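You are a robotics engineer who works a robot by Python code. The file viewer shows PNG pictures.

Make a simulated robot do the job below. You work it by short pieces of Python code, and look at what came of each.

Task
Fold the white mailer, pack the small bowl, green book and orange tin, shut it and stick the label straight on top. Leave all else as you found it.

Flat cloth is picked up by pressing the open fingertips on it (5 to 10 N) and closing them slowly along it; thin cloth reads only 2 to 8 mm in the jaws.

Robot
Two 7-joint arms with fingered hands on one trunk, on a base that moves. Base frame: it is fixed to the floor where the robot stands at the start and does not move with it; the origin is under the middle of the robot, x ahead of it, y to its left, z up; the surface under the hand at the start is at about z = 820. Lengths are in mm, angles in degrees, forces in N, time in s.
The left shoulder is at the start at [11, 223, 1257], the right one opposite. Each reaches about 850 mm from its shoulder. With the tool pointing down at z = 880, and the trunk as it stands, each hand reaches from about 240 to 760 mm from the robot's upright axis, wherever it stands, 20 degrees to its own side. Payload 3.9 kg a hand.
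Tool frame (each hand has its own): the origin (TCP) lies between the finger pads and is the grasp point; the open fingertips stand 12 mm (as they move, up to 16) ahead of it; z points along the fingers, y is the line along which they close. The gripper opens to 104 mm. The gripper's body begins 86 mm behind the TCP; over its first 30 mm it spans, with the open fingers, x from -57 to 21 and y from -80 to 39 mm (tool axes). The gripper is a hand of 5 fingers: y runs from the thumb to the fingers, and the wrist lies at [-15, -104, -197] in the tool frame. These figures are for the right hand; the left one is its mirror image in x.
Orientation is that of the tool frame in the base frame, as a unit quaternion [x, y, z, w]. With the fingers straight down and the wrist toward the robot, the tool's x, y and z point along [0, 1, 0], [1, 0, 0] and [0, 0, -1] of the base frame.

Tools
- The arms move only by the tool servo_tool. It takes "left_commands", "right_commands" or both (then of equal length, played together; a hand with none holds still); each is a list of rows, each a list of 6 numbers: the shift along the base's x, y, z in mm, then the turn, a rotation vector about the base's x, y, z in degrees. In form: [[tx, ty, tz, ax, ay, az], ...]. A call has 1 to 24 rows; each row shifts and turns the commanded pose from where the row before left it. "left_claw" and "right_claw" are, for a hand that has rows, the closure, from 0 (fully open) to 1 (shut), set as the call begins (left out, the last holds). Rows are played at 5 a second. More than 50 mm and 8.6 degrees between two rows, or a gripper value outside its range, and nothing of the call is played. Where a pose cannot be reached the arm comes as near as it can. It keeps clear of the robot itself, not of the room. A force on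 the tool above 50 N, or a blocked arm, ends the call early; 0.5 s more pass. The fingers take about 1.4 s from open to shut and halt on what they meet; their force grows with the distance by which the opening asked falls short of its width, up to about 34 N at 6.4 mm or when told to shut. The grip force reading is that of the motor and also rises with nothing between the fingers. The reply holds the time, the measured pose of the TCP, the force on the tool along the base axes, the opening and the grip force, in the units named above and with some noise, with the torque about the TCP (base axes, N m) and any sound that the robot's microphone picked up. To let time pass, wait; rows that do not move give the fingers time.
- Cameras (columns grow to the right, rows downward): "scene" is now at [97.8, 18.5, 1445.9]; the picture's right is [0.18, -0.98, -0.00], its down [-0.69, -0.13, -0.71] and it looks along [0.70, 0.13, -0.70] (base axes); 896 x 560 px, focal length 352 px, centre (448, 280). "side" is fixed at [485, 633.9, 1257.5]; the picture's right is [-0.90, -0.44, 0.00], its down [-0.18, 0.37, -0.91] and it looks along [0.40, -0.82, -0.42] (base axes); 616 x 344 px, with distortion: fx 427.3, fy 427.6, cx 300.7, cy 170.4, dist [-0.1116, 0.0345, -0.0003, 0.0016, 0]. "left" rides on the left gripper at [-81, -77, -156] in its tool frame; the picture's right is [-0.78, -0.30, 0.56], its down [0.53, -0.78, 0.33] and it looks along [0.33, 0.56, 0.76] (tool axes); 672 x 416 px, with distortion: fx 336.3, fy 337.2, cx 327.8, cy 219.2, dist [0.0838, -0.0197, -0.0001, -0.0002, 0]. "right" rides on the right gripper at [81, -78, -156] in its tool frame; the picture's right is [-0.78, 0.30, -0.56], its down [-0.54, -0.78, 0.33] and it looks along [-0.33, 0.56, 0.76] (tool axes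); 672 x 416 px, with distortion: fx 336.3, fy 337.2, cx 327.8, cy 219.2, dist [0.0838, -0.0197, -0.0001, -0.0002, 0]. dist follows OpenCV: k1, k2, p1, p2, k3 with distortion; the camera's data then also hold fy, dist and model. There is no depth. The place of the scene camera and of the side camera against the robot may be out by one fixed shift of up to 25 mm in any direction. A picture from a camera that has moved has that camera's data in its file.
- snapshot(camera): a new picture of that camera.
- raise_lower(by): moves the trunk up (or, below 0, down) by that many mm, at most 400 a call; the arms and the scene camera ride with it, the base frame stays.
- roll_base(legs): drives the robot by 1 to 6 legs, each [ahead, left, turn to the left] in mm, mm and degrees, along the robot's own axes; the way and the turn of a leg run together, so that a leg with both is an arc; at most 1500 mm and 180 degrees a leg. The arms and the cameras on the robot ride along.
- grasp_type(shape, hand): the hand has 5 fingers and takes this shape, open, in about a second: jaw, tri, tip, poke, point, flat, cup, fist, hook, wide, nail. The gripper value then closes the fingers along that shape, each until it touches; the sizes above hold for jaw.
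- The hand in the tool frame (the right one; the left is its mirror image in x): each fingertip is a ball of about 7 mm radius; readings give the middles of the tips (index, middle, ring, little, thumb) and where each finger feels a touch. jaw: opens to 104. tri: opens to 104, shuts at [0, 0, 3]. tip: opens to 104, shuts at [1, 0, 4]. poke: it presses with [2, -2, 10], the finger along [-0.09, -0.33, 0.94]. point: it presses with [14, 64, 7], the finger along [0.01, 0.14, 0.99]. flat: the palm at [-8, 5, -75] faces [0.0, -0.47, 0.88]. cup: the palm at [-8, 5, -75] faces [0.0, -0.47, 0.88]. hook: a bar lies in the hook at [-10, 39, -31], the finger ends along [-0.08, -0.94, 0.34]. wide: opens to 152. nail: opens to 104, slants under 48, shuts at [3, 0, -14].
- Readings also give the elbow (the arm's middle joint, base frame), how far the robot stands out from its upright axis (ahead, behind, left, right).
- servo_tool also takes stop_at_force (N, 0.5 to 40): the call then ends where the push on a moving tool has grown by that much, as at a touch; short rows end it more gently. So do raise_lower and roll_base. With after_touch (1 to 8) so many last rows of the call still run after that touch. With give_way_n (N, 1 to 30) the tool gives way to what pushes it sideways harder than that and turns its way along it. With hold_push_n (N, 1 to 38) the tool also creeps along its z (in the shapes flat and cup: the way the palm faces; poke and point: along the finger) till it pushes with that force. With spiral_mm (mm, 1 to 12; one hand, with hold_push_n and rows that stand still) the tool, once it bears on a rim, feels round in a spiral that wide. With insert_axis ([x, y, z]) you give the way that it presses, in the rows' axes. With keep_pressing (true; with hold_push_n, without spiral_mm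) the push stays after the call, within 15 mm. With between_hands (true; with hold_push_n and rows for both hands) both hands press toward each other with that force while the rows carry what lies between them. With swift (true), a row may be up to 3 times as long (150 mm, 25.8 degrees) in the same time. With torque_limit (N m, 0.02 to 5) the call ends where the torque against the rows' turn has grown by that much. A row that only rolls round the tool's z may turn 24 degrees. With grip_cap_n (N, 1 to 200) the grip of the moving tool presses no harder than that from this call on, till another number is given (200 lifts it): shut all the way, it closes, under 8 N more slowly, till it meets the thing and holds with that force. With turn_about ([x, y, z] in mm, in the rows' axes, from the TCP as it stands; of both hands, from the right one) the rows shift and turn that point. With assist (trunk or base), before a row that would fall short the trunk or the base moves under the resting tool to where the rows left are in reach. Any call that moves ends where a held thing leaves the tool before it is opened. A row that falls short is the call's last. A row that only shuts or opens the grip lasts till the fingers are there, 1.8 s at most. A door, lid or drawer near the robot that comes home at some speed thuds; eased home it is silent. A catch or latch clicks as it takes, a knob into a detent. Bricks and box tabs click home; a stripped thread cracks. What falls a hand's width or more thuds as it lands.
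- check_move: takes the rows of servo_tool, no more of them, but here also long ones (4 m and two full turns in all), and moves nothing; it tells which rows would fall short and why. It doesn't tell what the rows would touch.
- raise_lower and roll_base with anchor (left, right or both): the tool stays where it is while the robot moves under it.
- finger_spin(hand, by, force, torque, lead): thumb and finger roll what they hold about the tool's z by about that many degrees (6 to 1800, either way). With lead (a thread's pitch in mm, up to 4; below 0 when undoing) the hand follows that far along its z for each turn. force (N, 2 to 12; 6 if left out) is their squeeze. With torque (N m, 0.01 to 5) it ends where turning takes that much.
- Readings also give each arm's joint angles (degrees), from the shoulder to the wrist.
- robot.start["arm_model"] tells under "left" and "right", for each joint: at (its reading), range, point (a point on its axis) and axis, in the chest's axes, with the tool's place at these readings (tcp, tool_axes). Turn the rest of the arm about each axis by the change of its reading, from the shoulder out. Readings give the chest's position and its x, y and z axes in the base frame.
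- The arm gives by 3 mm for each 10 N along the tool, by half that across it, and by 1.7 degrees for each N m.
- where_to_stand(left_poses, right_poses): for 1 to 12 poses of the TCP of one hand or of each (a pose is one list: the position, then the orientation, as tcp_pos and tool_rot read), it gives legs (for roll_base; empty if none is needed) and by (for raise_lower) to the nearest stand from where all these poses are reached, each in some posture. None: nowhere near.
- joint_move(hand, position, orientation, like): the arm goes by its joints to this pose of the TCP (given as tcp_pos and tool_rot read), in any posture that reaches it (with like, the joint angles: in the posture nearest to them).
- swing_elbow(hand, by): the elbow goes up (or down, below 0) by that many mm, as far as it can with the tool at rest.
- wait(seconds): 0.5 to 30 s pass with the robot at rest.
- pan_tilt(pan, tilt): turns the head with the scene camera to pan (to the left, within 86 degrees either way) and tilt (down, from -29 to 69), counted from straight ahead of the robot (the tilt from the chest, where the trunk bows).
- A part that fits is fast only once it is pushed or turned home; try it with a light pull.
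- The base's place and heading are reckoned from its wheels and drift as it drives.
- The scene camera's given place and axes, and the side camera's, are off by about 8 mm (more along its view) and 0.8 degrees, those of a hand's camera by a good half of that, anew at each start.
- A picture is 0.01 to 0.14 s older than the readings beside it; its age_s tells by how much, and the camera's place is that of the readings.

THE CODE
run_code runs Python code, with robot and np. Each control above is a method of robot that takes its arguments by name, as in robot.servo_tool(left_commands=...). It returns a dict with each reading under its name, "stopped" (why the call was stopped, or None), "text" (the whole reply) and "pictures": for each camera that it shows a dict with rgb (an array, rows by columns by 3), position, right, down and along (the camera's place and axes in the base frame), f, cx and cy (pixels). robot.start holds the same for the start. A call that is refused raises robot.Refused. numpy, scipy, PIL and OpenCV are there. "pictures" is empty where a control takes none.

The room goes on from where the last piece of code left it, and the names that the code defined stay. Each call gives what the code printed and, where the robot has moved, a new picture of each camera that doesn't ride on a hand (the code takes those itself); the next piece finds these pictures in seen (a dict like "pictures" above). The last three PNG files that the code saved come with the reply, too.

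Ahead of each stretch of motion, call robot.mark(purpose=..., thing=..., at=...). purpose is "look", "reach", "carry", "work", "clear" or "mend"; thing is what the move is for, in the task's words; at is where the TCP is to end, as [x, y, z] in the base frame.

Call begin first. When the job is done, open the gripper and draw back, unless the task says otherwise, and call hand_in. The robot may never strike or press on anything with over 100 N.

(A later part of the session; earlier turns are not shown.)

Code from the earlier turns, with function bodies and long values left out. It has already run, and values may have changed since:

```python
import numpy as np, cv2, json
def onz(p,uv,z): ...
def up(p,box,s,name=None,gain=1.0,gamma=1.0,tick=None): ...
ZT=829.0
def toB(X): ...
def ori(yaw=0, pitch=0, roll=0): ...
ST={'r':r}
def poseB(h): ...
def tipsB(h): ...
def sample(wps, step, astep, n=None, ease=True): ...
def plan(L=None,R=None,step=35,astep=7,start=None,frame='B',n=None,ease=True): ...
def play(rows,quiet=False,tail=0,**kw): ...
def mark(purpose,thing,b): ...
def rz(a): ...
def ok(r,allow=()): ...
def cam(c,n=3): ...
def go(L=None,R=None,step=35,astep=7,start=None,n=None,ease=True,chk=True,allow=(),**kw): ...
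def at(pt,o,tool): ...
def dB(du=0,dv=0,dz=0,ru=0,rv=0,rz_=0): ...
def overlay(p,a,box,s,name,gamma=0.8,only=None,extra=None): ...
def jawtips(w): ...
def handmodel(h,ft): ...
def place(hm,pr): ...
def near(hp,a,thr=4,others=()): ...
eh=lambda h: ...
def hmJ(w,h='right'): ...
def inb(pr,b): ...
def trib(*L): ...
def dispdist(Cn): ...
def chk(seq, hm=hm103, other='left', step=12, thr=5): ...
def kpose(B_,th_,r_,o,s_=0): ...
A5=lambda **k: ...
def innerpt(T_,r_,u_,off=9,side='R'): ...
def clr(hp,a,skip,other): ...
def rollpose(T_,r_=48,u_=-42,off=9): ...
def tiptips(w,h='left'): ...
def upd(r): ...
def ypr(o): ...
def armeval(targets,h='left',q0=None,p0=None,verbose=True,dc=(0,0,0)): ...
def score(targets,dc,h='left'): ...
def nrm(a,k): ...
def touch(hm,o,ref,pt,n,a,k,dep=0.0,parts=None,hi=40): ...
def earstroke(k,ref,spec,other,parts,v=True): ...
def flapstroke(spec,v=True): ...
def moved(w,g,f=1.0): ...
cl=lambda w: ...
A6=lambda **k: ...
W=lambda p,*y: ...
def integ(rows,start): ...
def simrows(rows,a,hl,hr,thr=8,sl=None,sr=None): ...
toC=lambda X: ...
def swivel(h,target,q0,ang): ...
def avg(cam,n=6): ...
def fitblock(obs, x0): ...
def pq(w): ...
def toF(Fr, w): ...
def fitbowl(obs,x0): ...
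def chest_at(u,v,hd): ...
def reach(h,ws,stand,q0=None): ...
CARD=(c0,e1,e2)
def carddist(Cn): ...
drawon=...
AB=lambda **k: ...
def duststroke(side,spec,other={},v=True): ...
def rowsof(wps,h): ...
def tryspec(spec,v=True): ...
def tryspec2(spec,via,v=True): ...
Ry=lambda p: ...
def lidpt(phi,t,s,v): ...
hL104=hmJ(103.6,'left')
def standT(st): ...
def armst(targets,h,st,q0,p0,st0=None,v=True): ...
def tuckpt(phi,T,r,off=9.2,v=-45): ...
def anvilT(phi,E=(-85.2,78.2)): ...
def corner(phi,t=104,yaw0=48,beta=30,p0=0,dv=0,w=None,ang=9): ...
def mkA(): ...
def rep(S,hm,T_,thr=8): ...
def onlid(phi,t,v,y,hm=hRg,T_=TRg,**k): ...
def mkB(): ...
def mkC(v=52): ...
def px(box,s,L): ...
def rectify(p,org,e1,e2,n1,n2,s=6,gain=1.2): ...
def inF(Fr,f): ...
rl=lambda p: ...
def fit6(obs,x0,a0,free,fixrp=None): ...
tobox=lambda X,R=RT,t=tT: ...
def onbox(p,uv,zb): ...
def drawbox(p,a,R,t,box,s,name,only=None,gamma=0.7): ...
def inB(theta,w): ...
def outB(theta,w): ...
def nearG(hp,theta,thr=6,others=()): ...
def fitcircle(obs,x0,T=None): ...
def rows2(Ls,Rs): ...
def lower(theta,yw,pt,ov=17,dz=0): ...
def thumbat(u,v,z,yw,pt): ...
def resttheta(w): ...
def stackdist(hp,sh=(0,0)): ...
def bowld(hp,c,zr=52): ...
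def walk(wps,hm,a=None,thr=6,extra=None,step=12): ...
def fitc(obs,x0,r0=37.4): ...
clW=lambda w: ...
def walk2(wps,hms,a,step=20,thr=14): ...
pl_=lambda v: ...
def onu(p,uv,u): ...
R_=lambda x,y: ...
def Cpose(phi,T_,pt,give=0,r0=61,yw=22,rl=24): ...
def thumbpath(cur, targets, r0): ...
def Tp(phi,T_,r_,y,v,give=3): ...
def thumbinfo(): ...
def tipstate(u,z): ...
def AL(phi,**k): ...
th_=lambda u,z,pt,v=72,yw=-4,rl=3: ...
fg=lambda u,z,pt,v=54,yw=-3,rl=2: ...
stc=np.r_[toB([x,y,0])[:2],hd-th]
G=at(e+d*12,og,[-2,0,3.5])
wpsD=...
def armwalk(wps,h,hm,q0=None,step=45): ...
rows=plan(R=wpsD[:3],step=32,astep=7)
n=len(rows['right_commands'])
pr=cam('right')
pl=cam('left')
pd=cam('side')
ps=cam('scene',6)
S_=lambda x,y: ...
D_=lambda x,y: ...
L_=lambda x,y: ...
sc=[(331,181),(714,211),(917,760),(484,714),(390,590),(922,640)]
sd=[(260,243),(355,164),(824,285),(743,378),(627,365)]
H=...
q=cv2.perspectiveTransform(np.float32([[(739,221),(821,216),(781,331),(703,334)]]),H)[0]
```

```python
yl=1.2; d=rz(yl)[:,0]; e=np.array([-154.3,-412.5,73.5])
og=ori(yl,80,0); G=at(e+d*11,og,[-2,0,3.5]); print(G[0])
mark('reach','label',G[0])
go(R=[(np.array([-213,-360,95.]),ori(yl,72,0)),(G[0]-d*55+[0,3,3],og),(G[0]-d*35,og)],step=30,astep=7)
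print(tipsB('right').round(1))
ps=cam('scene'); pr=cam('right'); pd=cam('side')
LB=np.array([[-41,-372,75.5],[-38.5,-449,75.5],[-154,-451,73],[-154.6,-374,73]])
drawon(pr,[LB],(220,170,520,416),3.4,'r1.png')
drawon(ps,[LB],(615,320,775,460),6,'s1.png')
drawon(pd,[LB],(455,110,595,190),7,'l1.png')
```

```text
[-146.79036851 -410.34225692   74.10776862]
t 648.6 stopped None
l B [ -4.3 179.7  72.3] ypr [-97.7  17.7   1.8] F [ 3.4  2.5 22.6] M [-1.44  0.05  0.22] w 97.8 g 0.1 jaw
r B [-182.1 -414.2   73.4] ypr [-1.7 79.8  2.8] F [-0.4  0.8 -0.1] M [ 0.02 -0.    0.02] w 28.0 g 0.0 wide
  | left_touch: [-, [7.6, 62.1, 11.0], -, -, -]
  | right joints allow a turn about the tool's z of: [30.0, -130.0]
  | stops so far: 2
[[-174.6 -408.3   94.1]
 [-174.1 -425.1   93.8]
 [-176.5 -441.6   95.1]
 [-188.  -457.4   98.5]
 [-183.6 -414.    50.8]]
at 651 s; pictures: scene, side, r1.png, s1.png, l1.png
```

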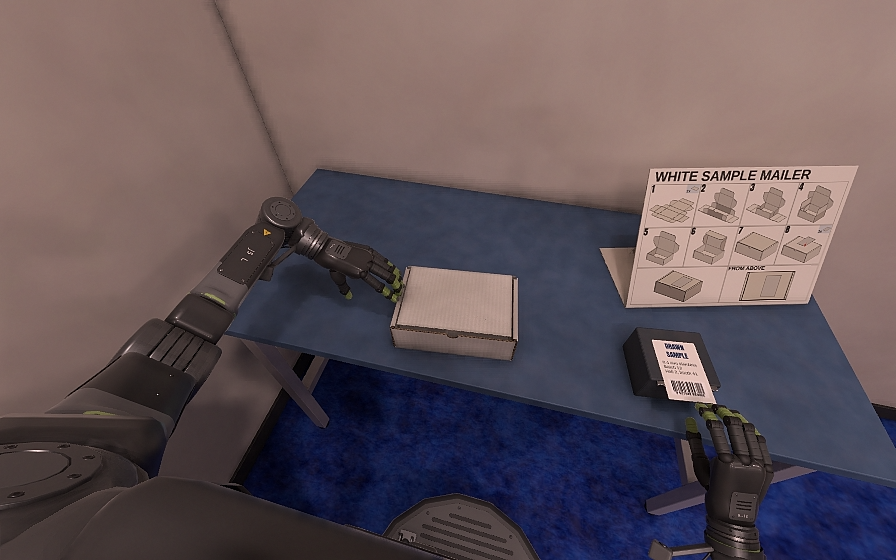

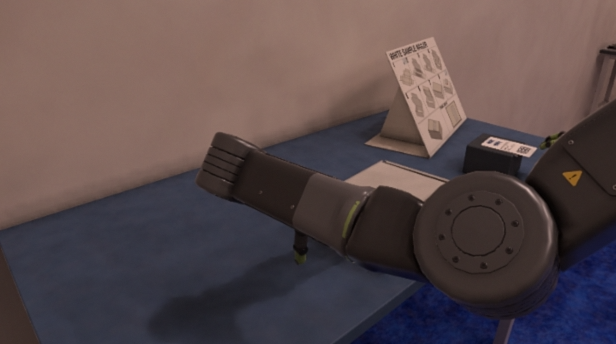

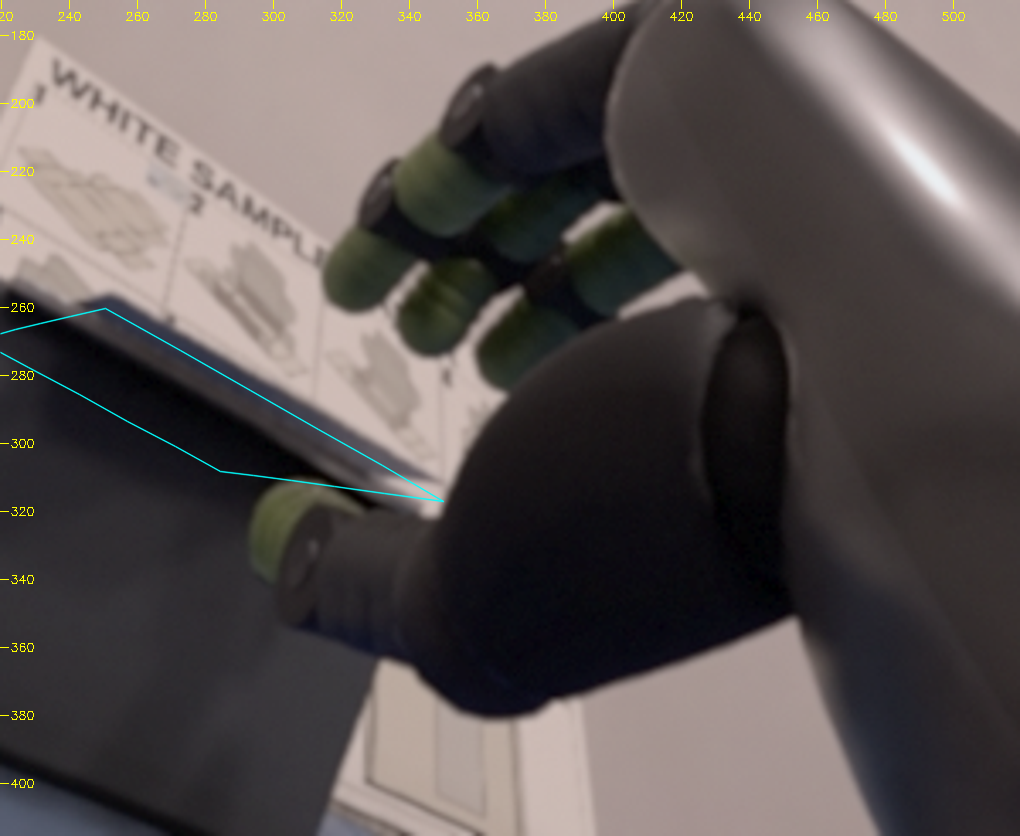

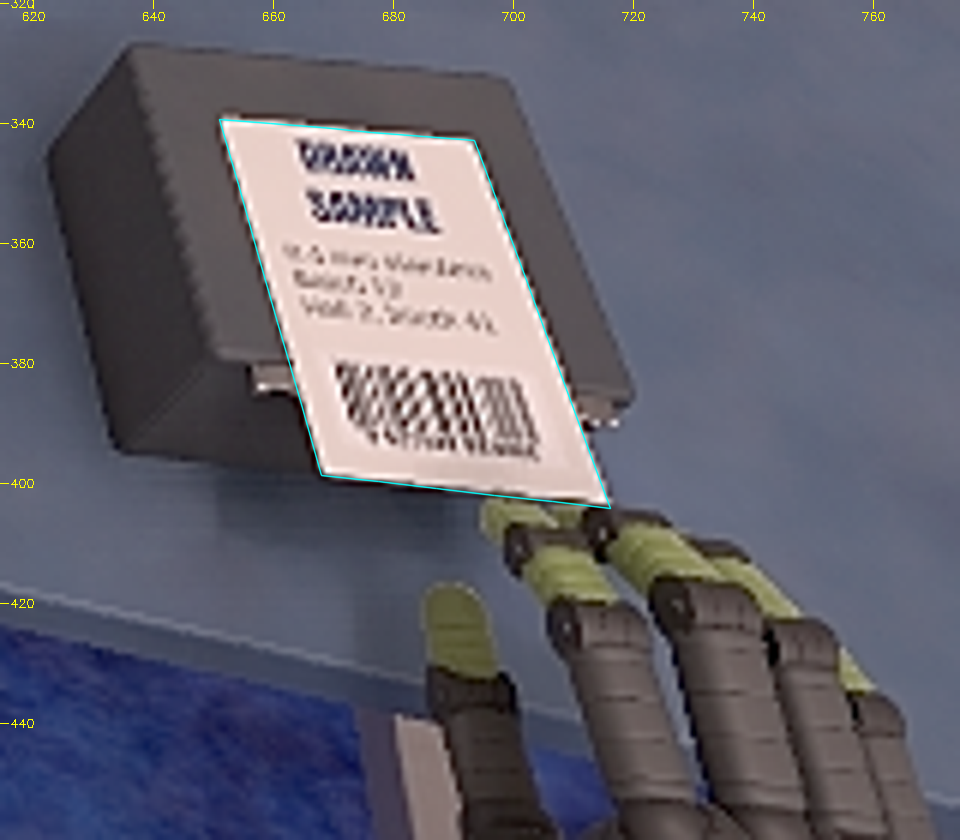

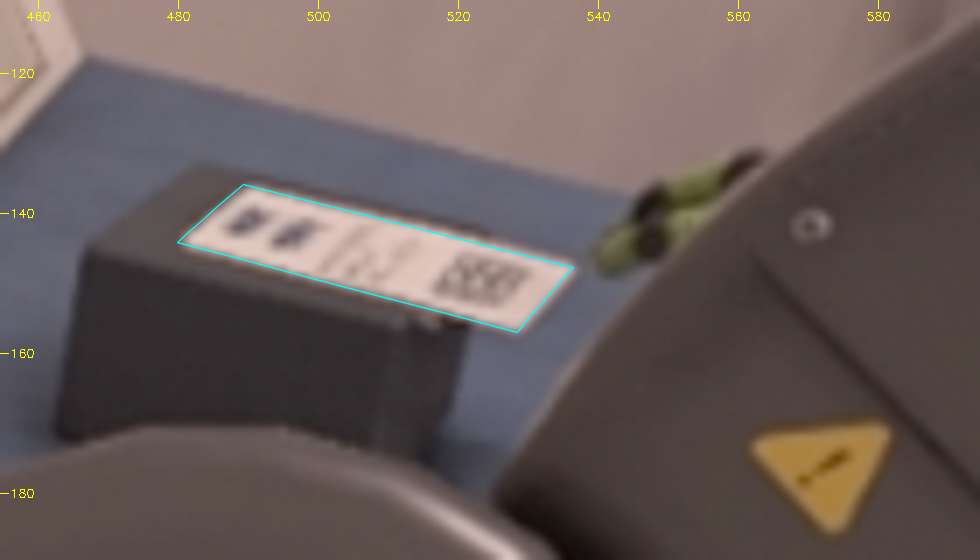

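```python
R_=lambda x,y:(pr,px((220,170,520,416),3.4,[(x,y)])[0]); S2=lambda x,y:(ps,px((615,320,775,460),6,[(x,y)])[0])
print(trib(R_(112,293),S2(321,475)),onu(*R_(112,293),-155),onu(*R_(112,293),-157))
print('edge right part',onu(*R_(443,484),-155))
overlay(ps,{},(660,385,740,445),12,'s1.png',only=('none',),extra=[(t,7) for t in tipsB('right')[[0,1,4]]])
up(pr,(190,230,370,340),5.5,'r1.png',gamma=0.55,tick=10)
```

```text
[-155.8 -373.    75.3] [-155.  -373.6   75.7] [-157.  -373.2   75.3]
edge right part [-155.  -448.9   75.6]
at 651 s; pictures: s1.png, r1.png
```

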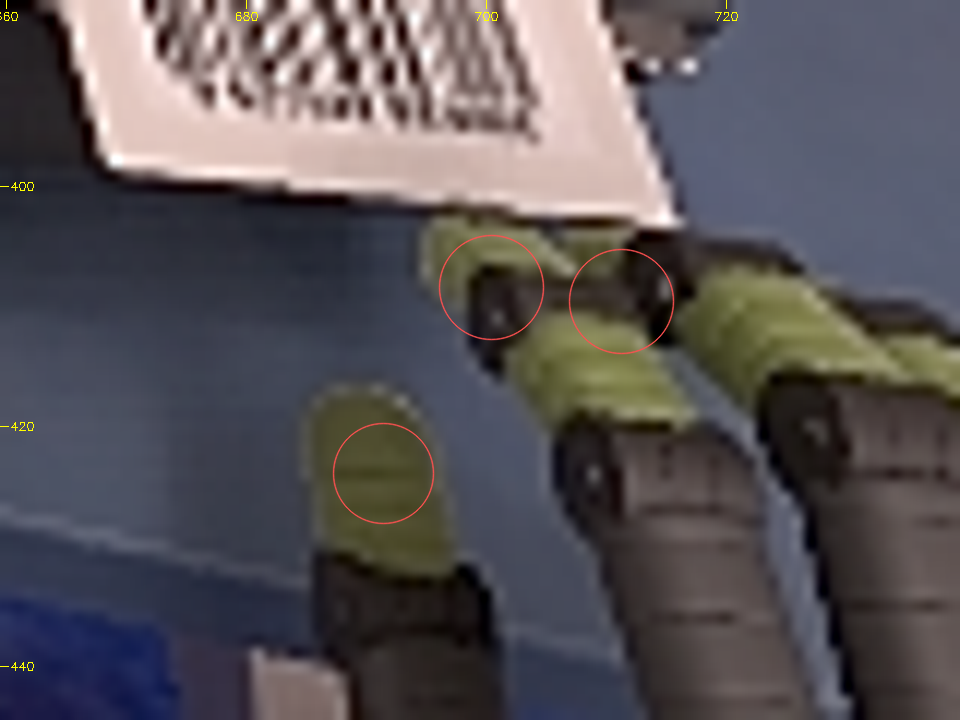

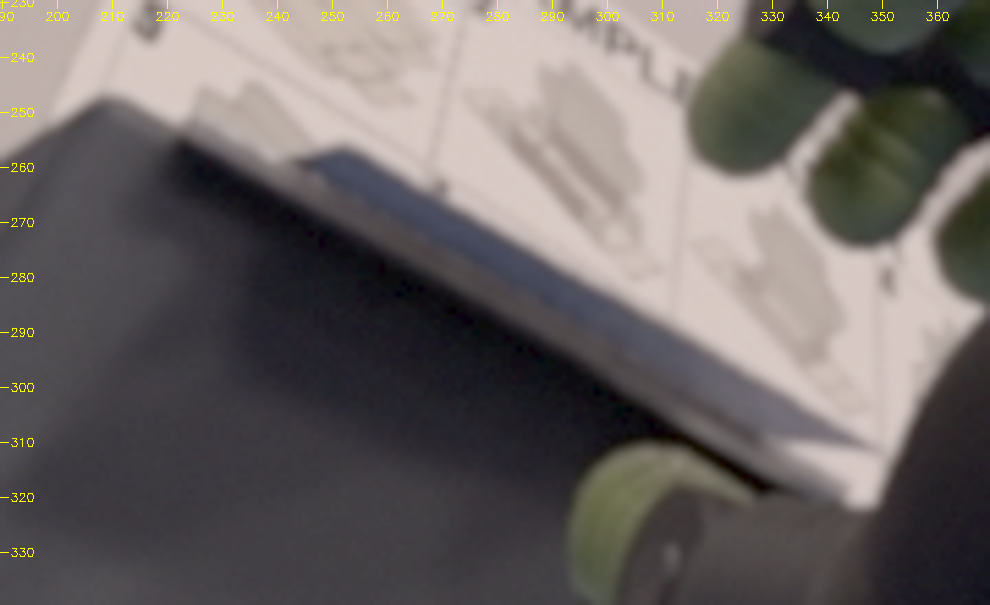

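```python
G=at([-145,-412,75.3],og,[-2,0,3.5])
mark('reach','label',G[0])
go(R=[G],step=9)
print(tipsB('right').round(1))
ps=cam('scene'); pr=cam('right'); pd=cam('side')
up(pr,(220,220,400,360),5.5,'r1.png',gamma=0.55,tick=10)
up(ps,(640,360,760,445),8,'s1.png',gamma=0.7,tick=10)
up(pd,(480,120,570,175),10,'l1.png',gamma=0.7,tick=10)
```

```text
t 652.8 stopped None
l B [ -4.1 179.7  72.3] ypr [-97.6  17.6   1.7] F [ 3.8  3.1 22.1] M [-1.43  0.06  0.24] w 97.9 g 0.1 jaw
r B [-148.8 -409.    76. ] ypr [ 1.5 80.  -0.3] F [-0.4 -0.  -0.2] M [ 0.01 -0.02 -0.01] w 28.0 g 0.0 wide
  | left_touch: [-, [6.8, 61.7, 11.7], -, -, -]
  | right joints allow a turn about the tool's z of: [30.0, -120.0]
  | stops so far: 2
[[-141.4 -402.9   96.7]
 [-140.9 -419.7   96.5]
 [-143.3 -436.2   98. ]
 [-154.8 -451.9  101.5]
 [-150.2 -409.    53.4]]
at 653 s; pictures: scene, side, r1.png, s1.png, l1.png
```

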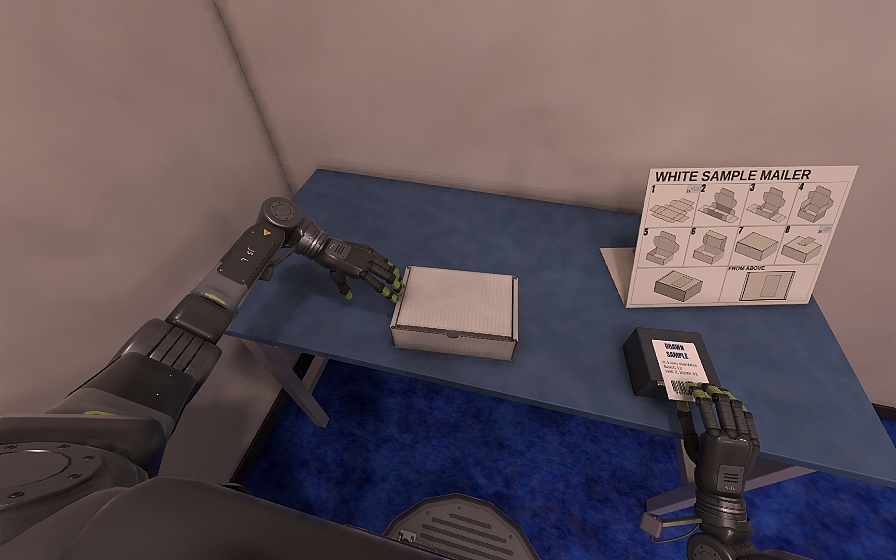

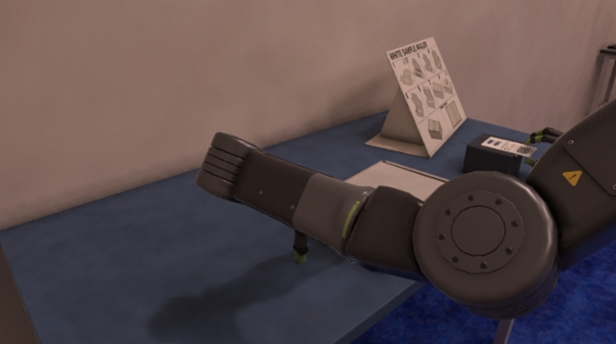

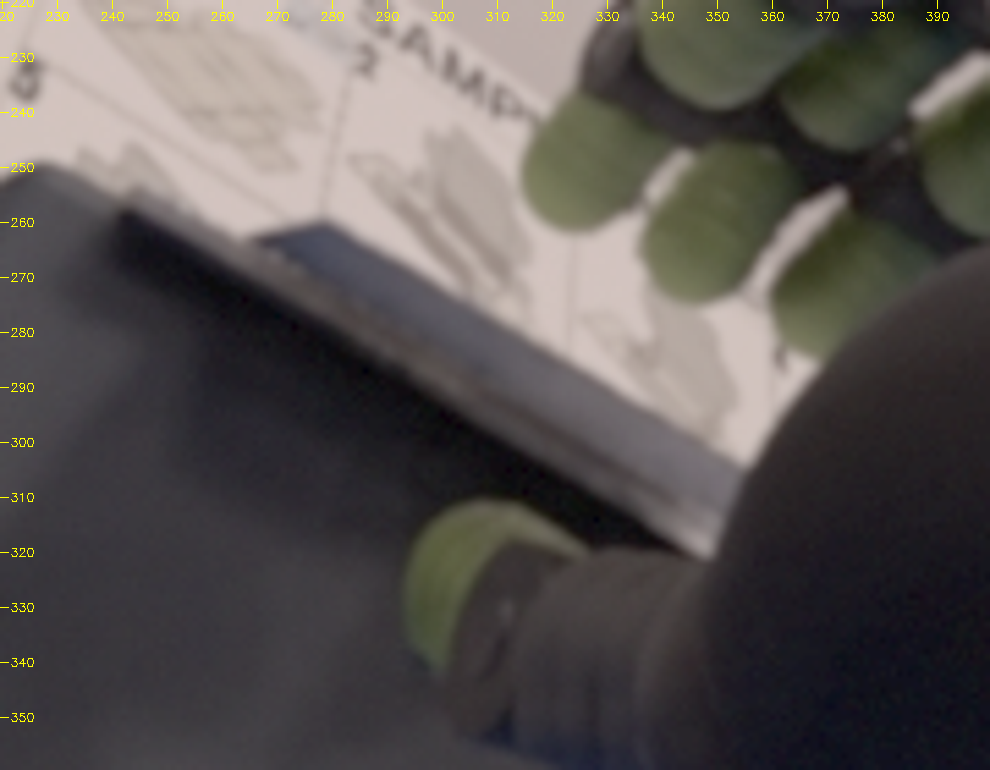

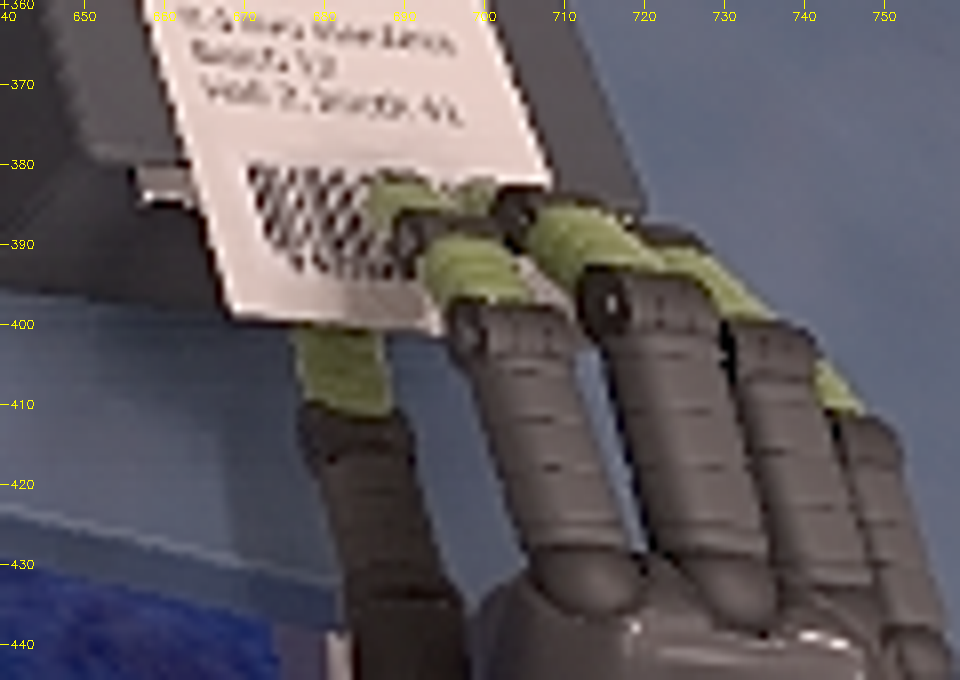

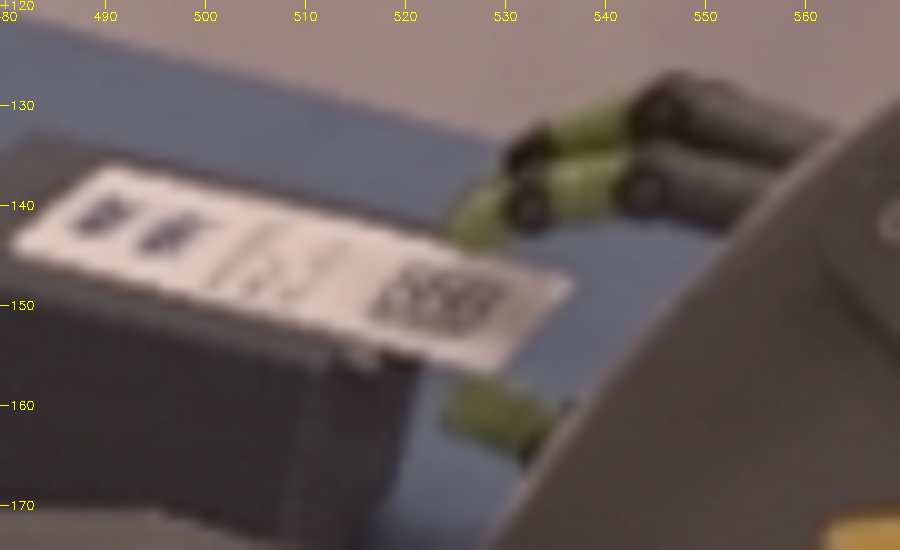

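```python
r=ok(play({'right_commands':[dB(du=-2),[0.]*6,[0.]*6,[0.]*6,[0.]*6,[0.]*6]},right_claw=1.0,grip_cap_n=10))
print(np.round(r['right_fingertips'],1)); print(tipsB('right').round(1))
ps=cam('scene'); pr=cam('right'); pd=cam('side')
up(pr,(220,220,400,360),5.5,'r1.png',gamma=0.55,tick=10)
up(ps,(630,325,760,435),7.5,'s1.png',gamma=0.7,tick=10)
up(pd,(470,120,570,175),10,'l1.png',gamma=0.7,tick=10)
```

```text
t 654.5 stopped None
l B [ -4.1 179.9  72.2] ypr [-97.6  17.6   1.7] F [ 3.4  2.8 21.6] M [-1.47  0.06  0.22] w 97.9 g 0.1 jaw
r B [-150.  -407.7   75.2] ypr [ 1.5 79.9 -0.5] F [0.4 1.1 1. ] M [-0.08  0.02  0.  ] w 0.2 g 10.8 wide
  | left_mean force: [3.98, 1.67, 22.16]
  | left_touch: [-, [6.8, 61.7, 10.9], -, -, -]
  | right_mean force: [-0.04, 0.0, 0.25]
  | right_touch: [[6.7, -0.1, 4.4], [-11.2, 0.7, 5.0], [-28.1, -0.5, 2.1], -, [-0.1, 0.1, 2.2]]
  | right joints allow a turn about the tool's z of: [30.0, -120.0]
  | stops so far: 2
[[  6.1   4.9   3.4]
 [-10.4   6.    4.4]
 [-27.8   4.1   0.8]
 [-43.1   4.  -11.6]
 [ -0.1  -7.7   3.6]]
[[-145.9 -401.5   79.4]
 [-144.4 -418.    80.4]
 [-148.  -435.4   79.1]
 [-159.9 -451.    81.2]
 [-147.8 -407.7   67. ]]
at 655 s; pictures: scene, side, r1.png, s1.png, l1.png
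```

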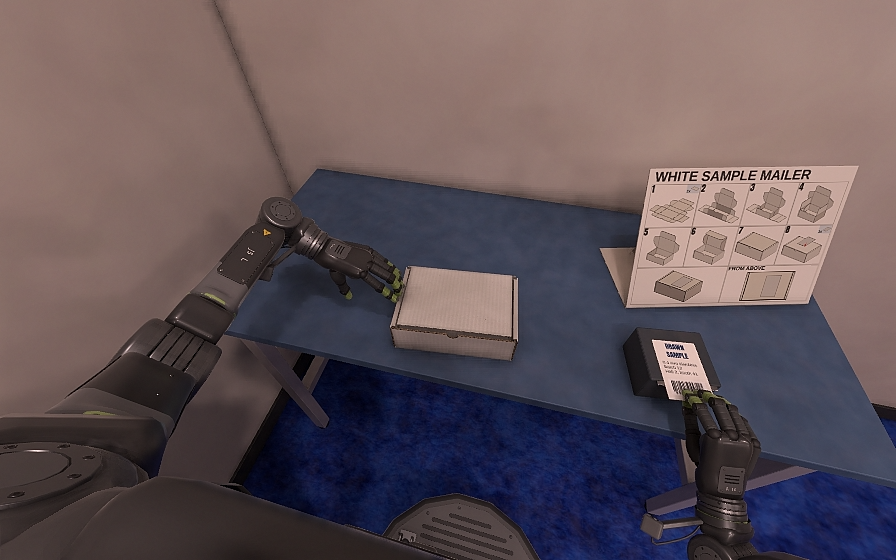

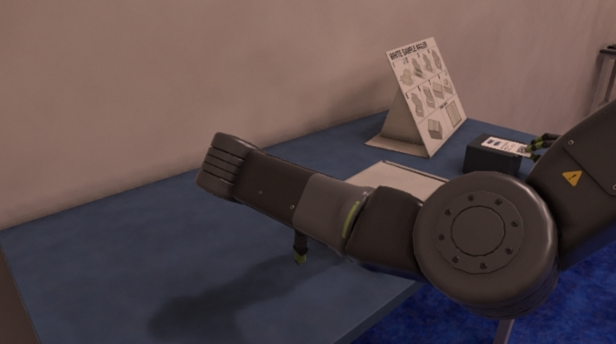

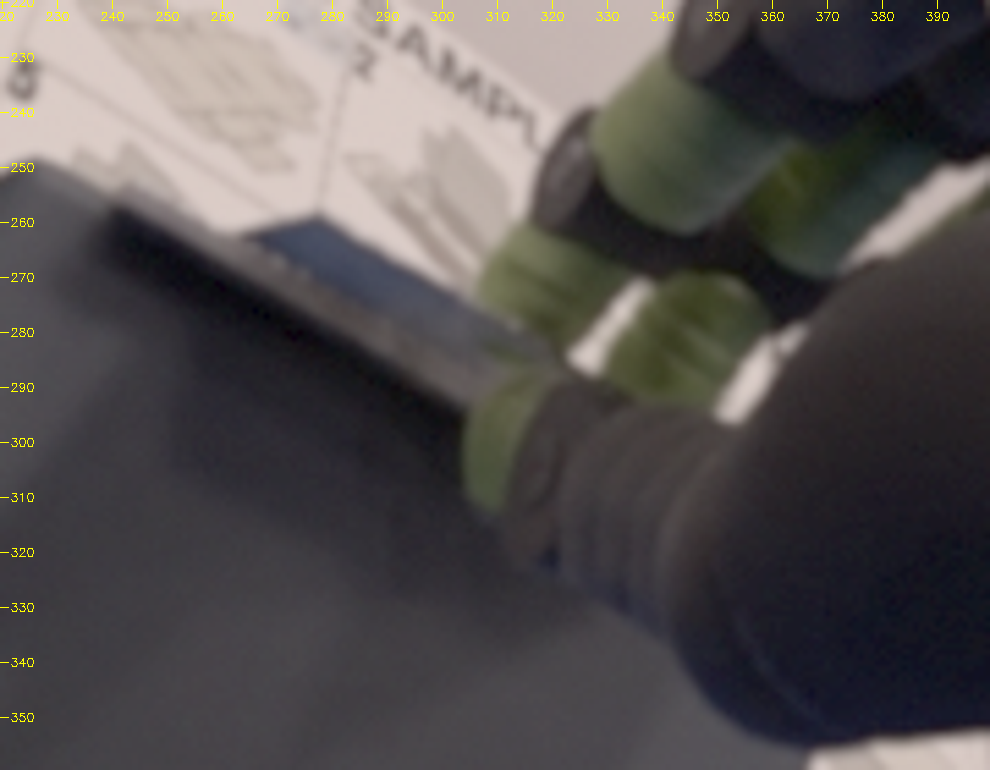

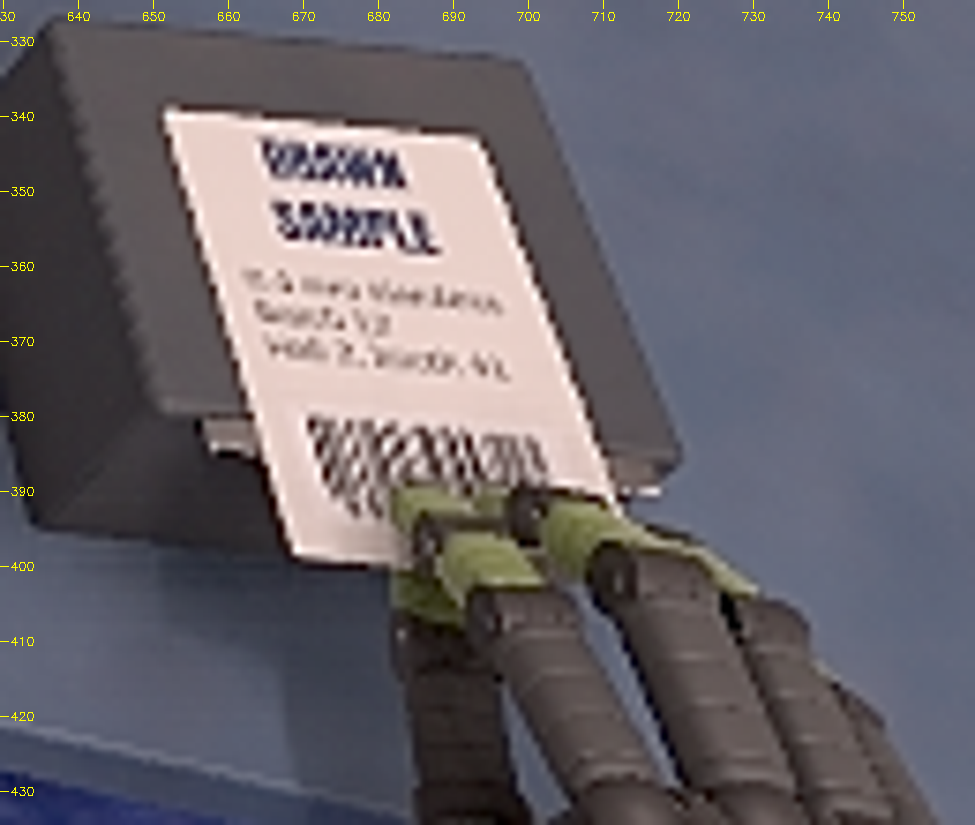

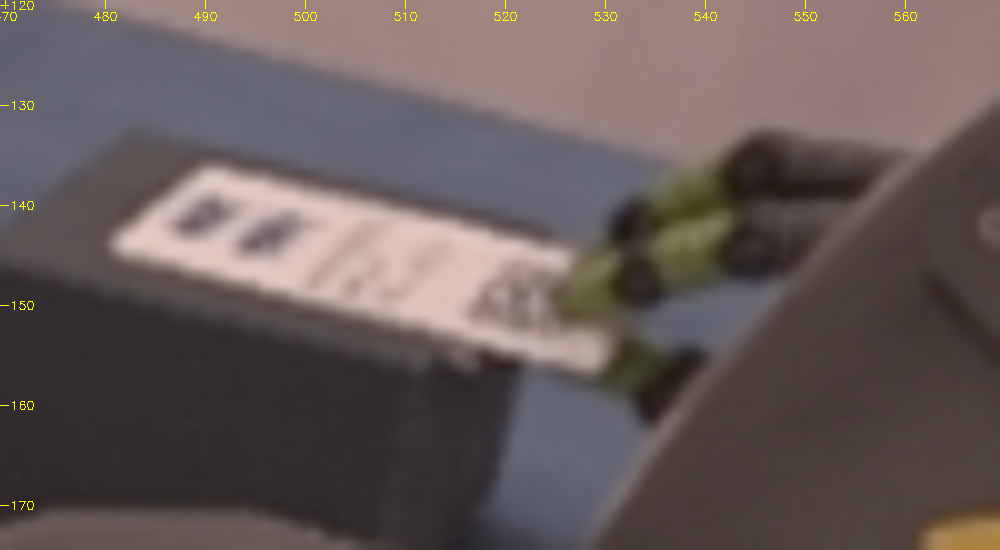

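```python
P0,o0=poseB('right'); Pg,ogr=P0.copy(),o0.copy()
mark('carry','label',P0+[-18,0,38])
r=ok(play({'right_commands':[dB(-1,0,3),dB(-2,0,5),dB(-3,0,7),dB(-4,0,8),dB(-4,0,8),dB(-4,0,7)]},stop_at_force=8),allow=('force',))
print(np.round(r['right_fingertips'],1))
ps=cam('scene'); pr=cam('right'); pd=cam('side')
up(pr,(120,180,420,380),3.4,'r1.png',gamma=0.55,tick=20)
up(ps,(615,315,775,445),6.5,'s1.png',gamma=0.7,tick=10)
up(pd,(460,100,580,180),8.5,'l1.png',gamma=0.7,tick=10)
```

```text
t 656.6 stopped None
l B [ -4.2 179.8  72.3] ypr [-97.6  17.8   1.7] F [ 3.6  2.6 21.9] M [-1.38  0.05  0.24] w 97.9 g 0.0 jaw
r B [-170.3 -409.7  116. ] ypr [ 1.4 80.  -0.4] F [ 0.1 -0.1 -0.6] M [-0.03 -0.01  0.  ] w 0.2 g 10.1 wide
  | left_touch: [-, [6.8, 61.2, 11.0], -, -, -]
  | right_touch: [[6.0, -0.3, 3.1], [-11.0, 0.0, 3.1], -, -, [0.3, 0.1, 1.7]]
  | right joints allow a turn about the tool's z of: [40.0, -120.0]
  | stops so far: 2
[[  6.8   5.2   4. ]
 [-11.1   4.3   4. ]
 [-27.9   1.7  -0.8]
 [-43.4   2.8 -11.2]
 [ -0.1  -5.8   2.5]]
at 657 s; pictures: scene, side, r1.png, s1.png, l1.png
```

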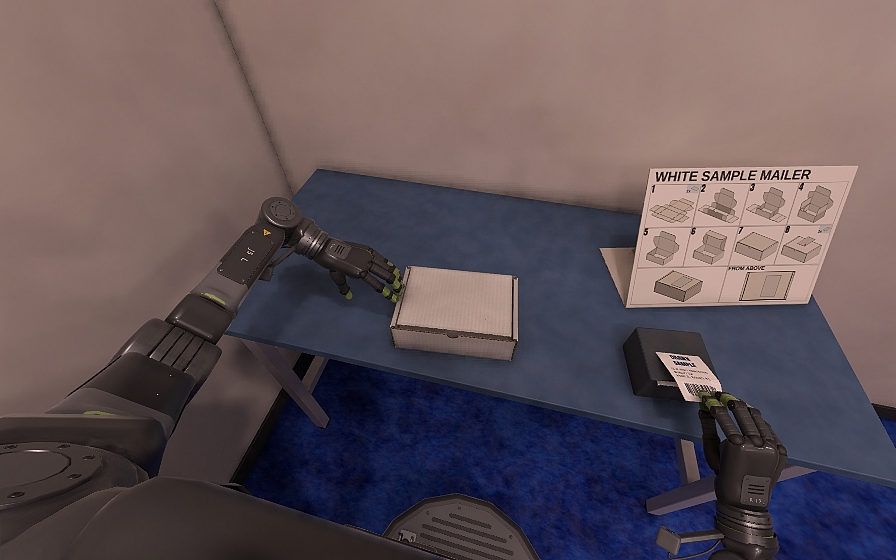

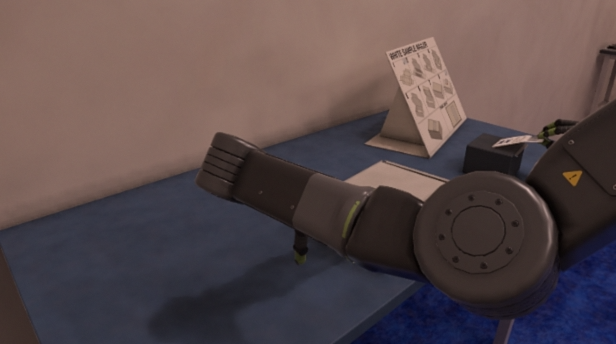

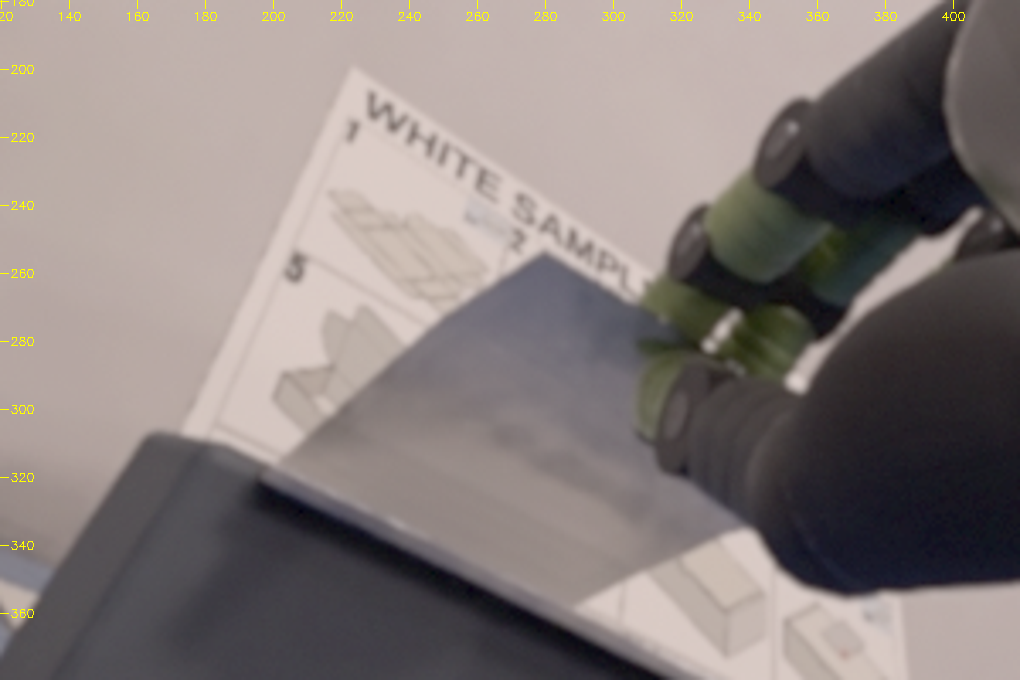

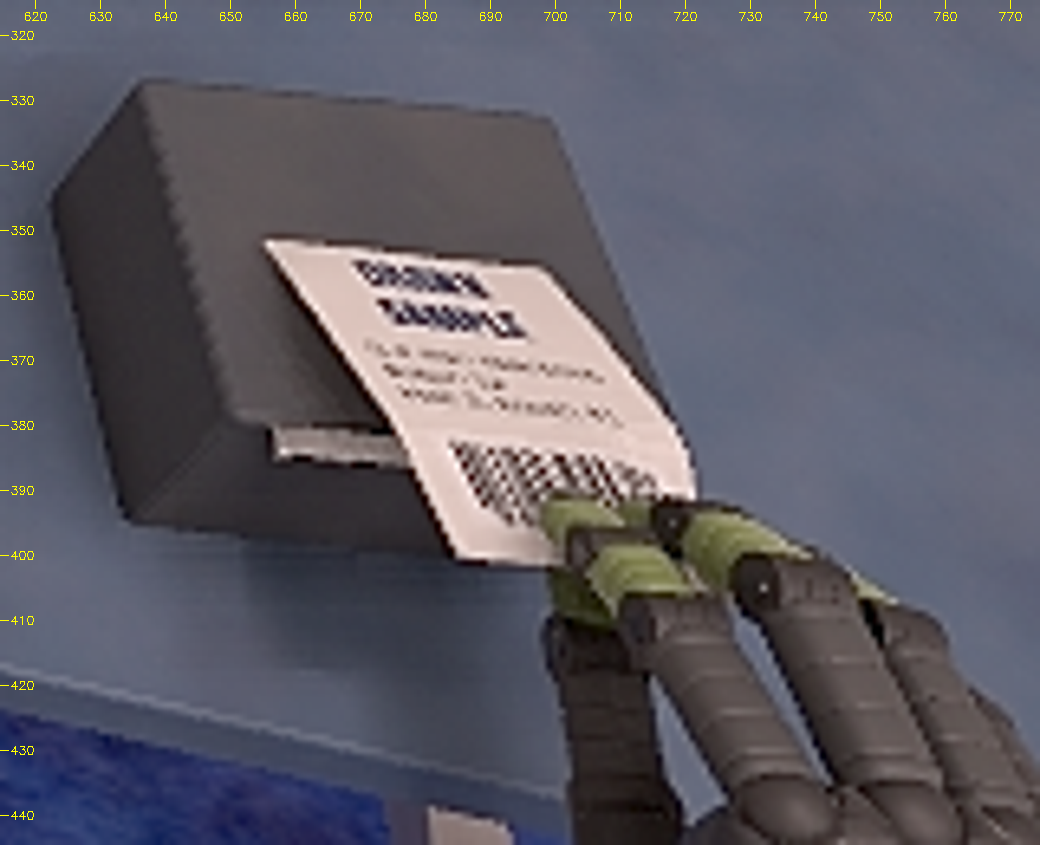

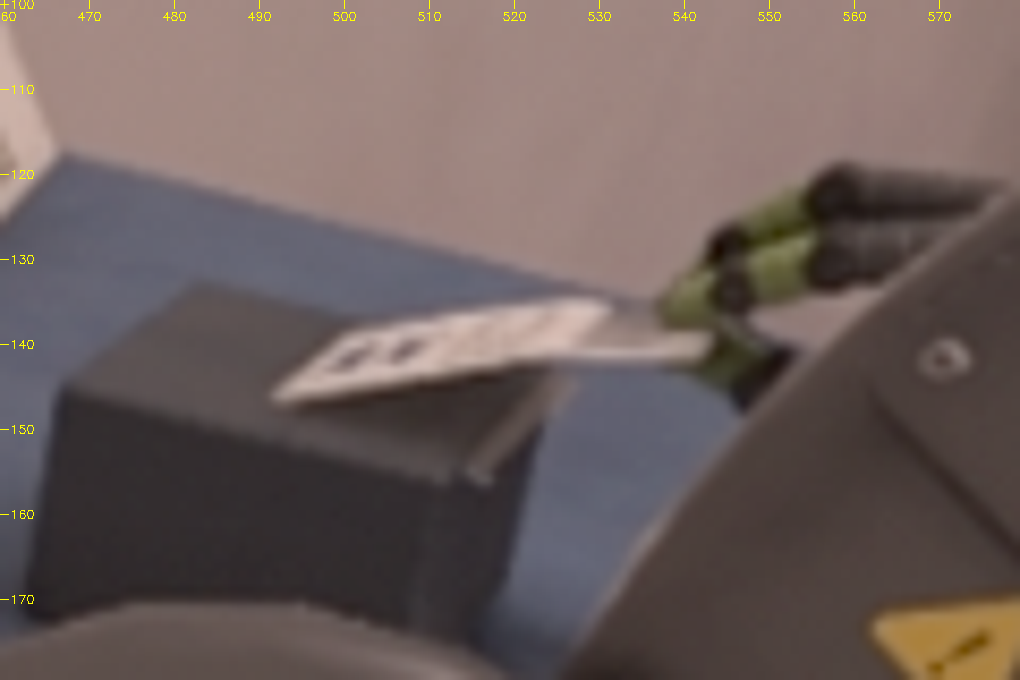

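```python
aC=AL(90.3,T=87,F=88)
PL,oL=poseB('left'); P0,o0=poseB('right')
hmP=handmodel('right',ST['r']['right_fingertips']); hL8=hmJ(8,'left'); TL8=jawtips(8)*[-1,1,1]
oH1=ori(0.2,72,0)
wR=[(P0+[-6,4,32],o0),(np.array([-160,-330,175.]),ori(0.8,78,0)),(np.array([-85,-130,172.]),ori(0.4,74,0)),(np.array([-40,-15,165.]),oH1)]
wL=[(PL+[0,2,22],oL),(np.array([2,170,125.]),ori(-95,10,1)),(np.array([28,115,128.]),ori(-88,4,0)),(np.array([42,75,122.]),ori(-85,2,0))]
Lp=at([44,-20,88],ori(-85,0,0),TL8[1])
print(robot.check_move(**plan(L=wL,R=wR,n=16,ease=False))['text'].split('\n')[0])
print(robot.check_move(**plan(L=wL+[(Lp[0]+[0,0,20],Lp[1]),Lp],R=wR+[at([-43,-15,98],ori(0.2,60,0),[0,0,3])],n=24,ease=False))['text'].split('\n')[0])
q=armst(wL+[Lp],'left',stc,ST['r']['left_joint angles'],(PL,oL))
for w in sample([(PL,oL)]+wL,20,8,ease=False)[1:]: print(w[0].round(),near(place(hL104 if w[0][2]<127 and w[0][1]>150 else hL8,w),aC,thr=10))
for pt in (50,55,60,65,70): print(pt,near(place(hmP,at([-43,-15,98],ori(0.2,pt,0),[0,0,3])),aC,thr=10,others=[place(hL8,Lp)]))
```

```text
every row is in reach
every row is in reach
[ -4. 182.  94.] [-98.  18.   2.] q [ 35.  41. -23.  63. -79.  91.  87.] err 0 cart 105 el [-276.  349.  264.] J6 [ 26. 339. 251.] axis 655
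[  2. 170. 125.] [-95.  10.   1.] q [ 39.  46. -31.  72. -80.  86. 100.] err 0 cart 115 el [-271.  366.  287.] J6 [ 25. 306. 301.] axis 635
[ 28. 115. 128.] [-88.   4.  -0.] q [ 48.  43. -44.  75. -85.  76. 114.] err 0 cart 133 el [-241.  348.  303.] J6 [ 39. 233. 318.] axis 608
[ 42.  75. 122.] [-85.   2.  -0.] q [ 52.  39. -50.  73. -89.  72. 121.] err 0 cart 164 el [-222.  326.  306.] J6 [ 47. 187. 316.] axis 595
[ 32. -10.  92.] [-85.  -0.   0.] q [ 55.  31. -61.  73. -93.  64. 130.] err 0 cart 174 el [-200.  282.  301.] J6 [ 38.  95. 289.] axis 554
[ -4. 182.  92.] 
[ -1. 176. 111.] 
[  4. 166. 125.] 
[ 12. 148. 126.] 
[ 21. 130. 127.] 
[ 29. 112. 128.] 
[ 35.  94. 125.] 
[ 42.  75. 122.] 
50 lid:{tP: 9, tD: 7} tuck:{tP: 9, tD: 10}
55 front:{tP: 8, tD: 9} lid:{tP: 7, tD: 6} tuck:{tP: 7, tD: 8}
60 front:{tP: 6, tD: 7} lid:{tP: 4, tD: 5} tuck:{tP: 4, tD: 5}
65 front:{tP: 4, tD: 5} lid:{tP: 2, tD: 3} tuck:{tP: 2, tD: 3}
70 front:{tP: 1, tD: 4} lid:{tP: -1, tD: 0} tuck:{tP: -1, tD: 0}
at 657 s; pictures: scene, side
```

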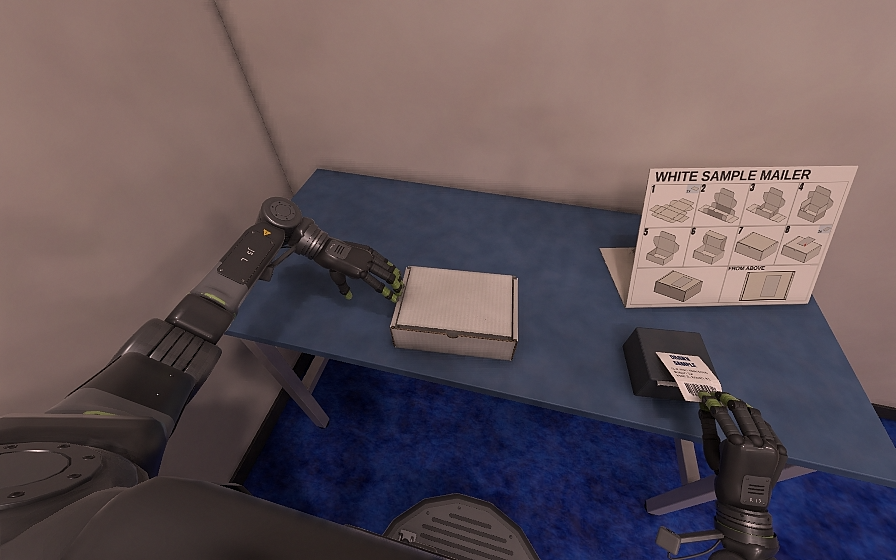

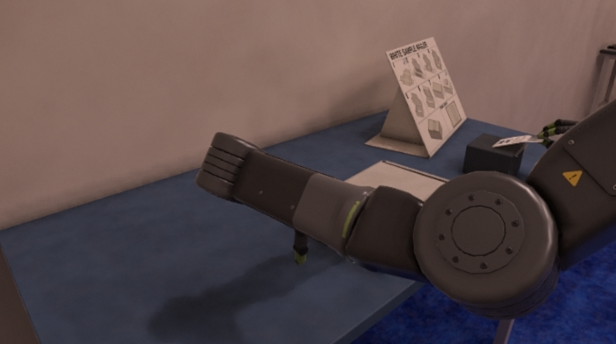

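```python
mark('carry','label',[-43,-15,98])
go(R=[(P0+[-5,3,35],o0),(np.array([-168,-375,180.]),ori(1,80,0)),(np.array([-140,-290,188.]),ori(0.8,80,0))],L=wL[:2],step=24)
ps=cam('scene'); pr=cam('right'); pd=cam('side'); pl=cam('left')
up(pr,(100,180,460,416),2.8,'r1.png',gamma=0.55,tick=20)
up(ps,(560,290,760,445),5.2,'s1.png',gamma=0.7,tick=10)
up(pd,(440,70,600,180),6.3,'l1.png',gamma=0.7,tick=10)
```

```text
t 659.5 stopped None
l B [ -1.9 172.4 111.2] ypr [-95.    6.8  -0.2] F [-0.6  0.7  0.5] M [ 0.02 -0.    0.02] w 97.6 g 0.1 jaw
r B [-138.5 -288.7  187.1] ypr [ 1.4 80.  -0.4] F [ 1.  -0.8 -0.5] M [ 0.01  0.   -0.03] w 0.2 g 9.9 wide
  | right_touch: [[6.2, 0.1, 3.1], [-10.8, 0.1, 3.2], -, -, [0.0, -0.9, 2.1]]
  | left joints allow a turn about the tool's z of: [290.0, -60.0]
  | right joints allow a turn about the tool's z of: [180.0, -100.0]
  | stops so far: 2
at 662 s; pictures: scene, side, r1.png, s1.png, l1.png
```

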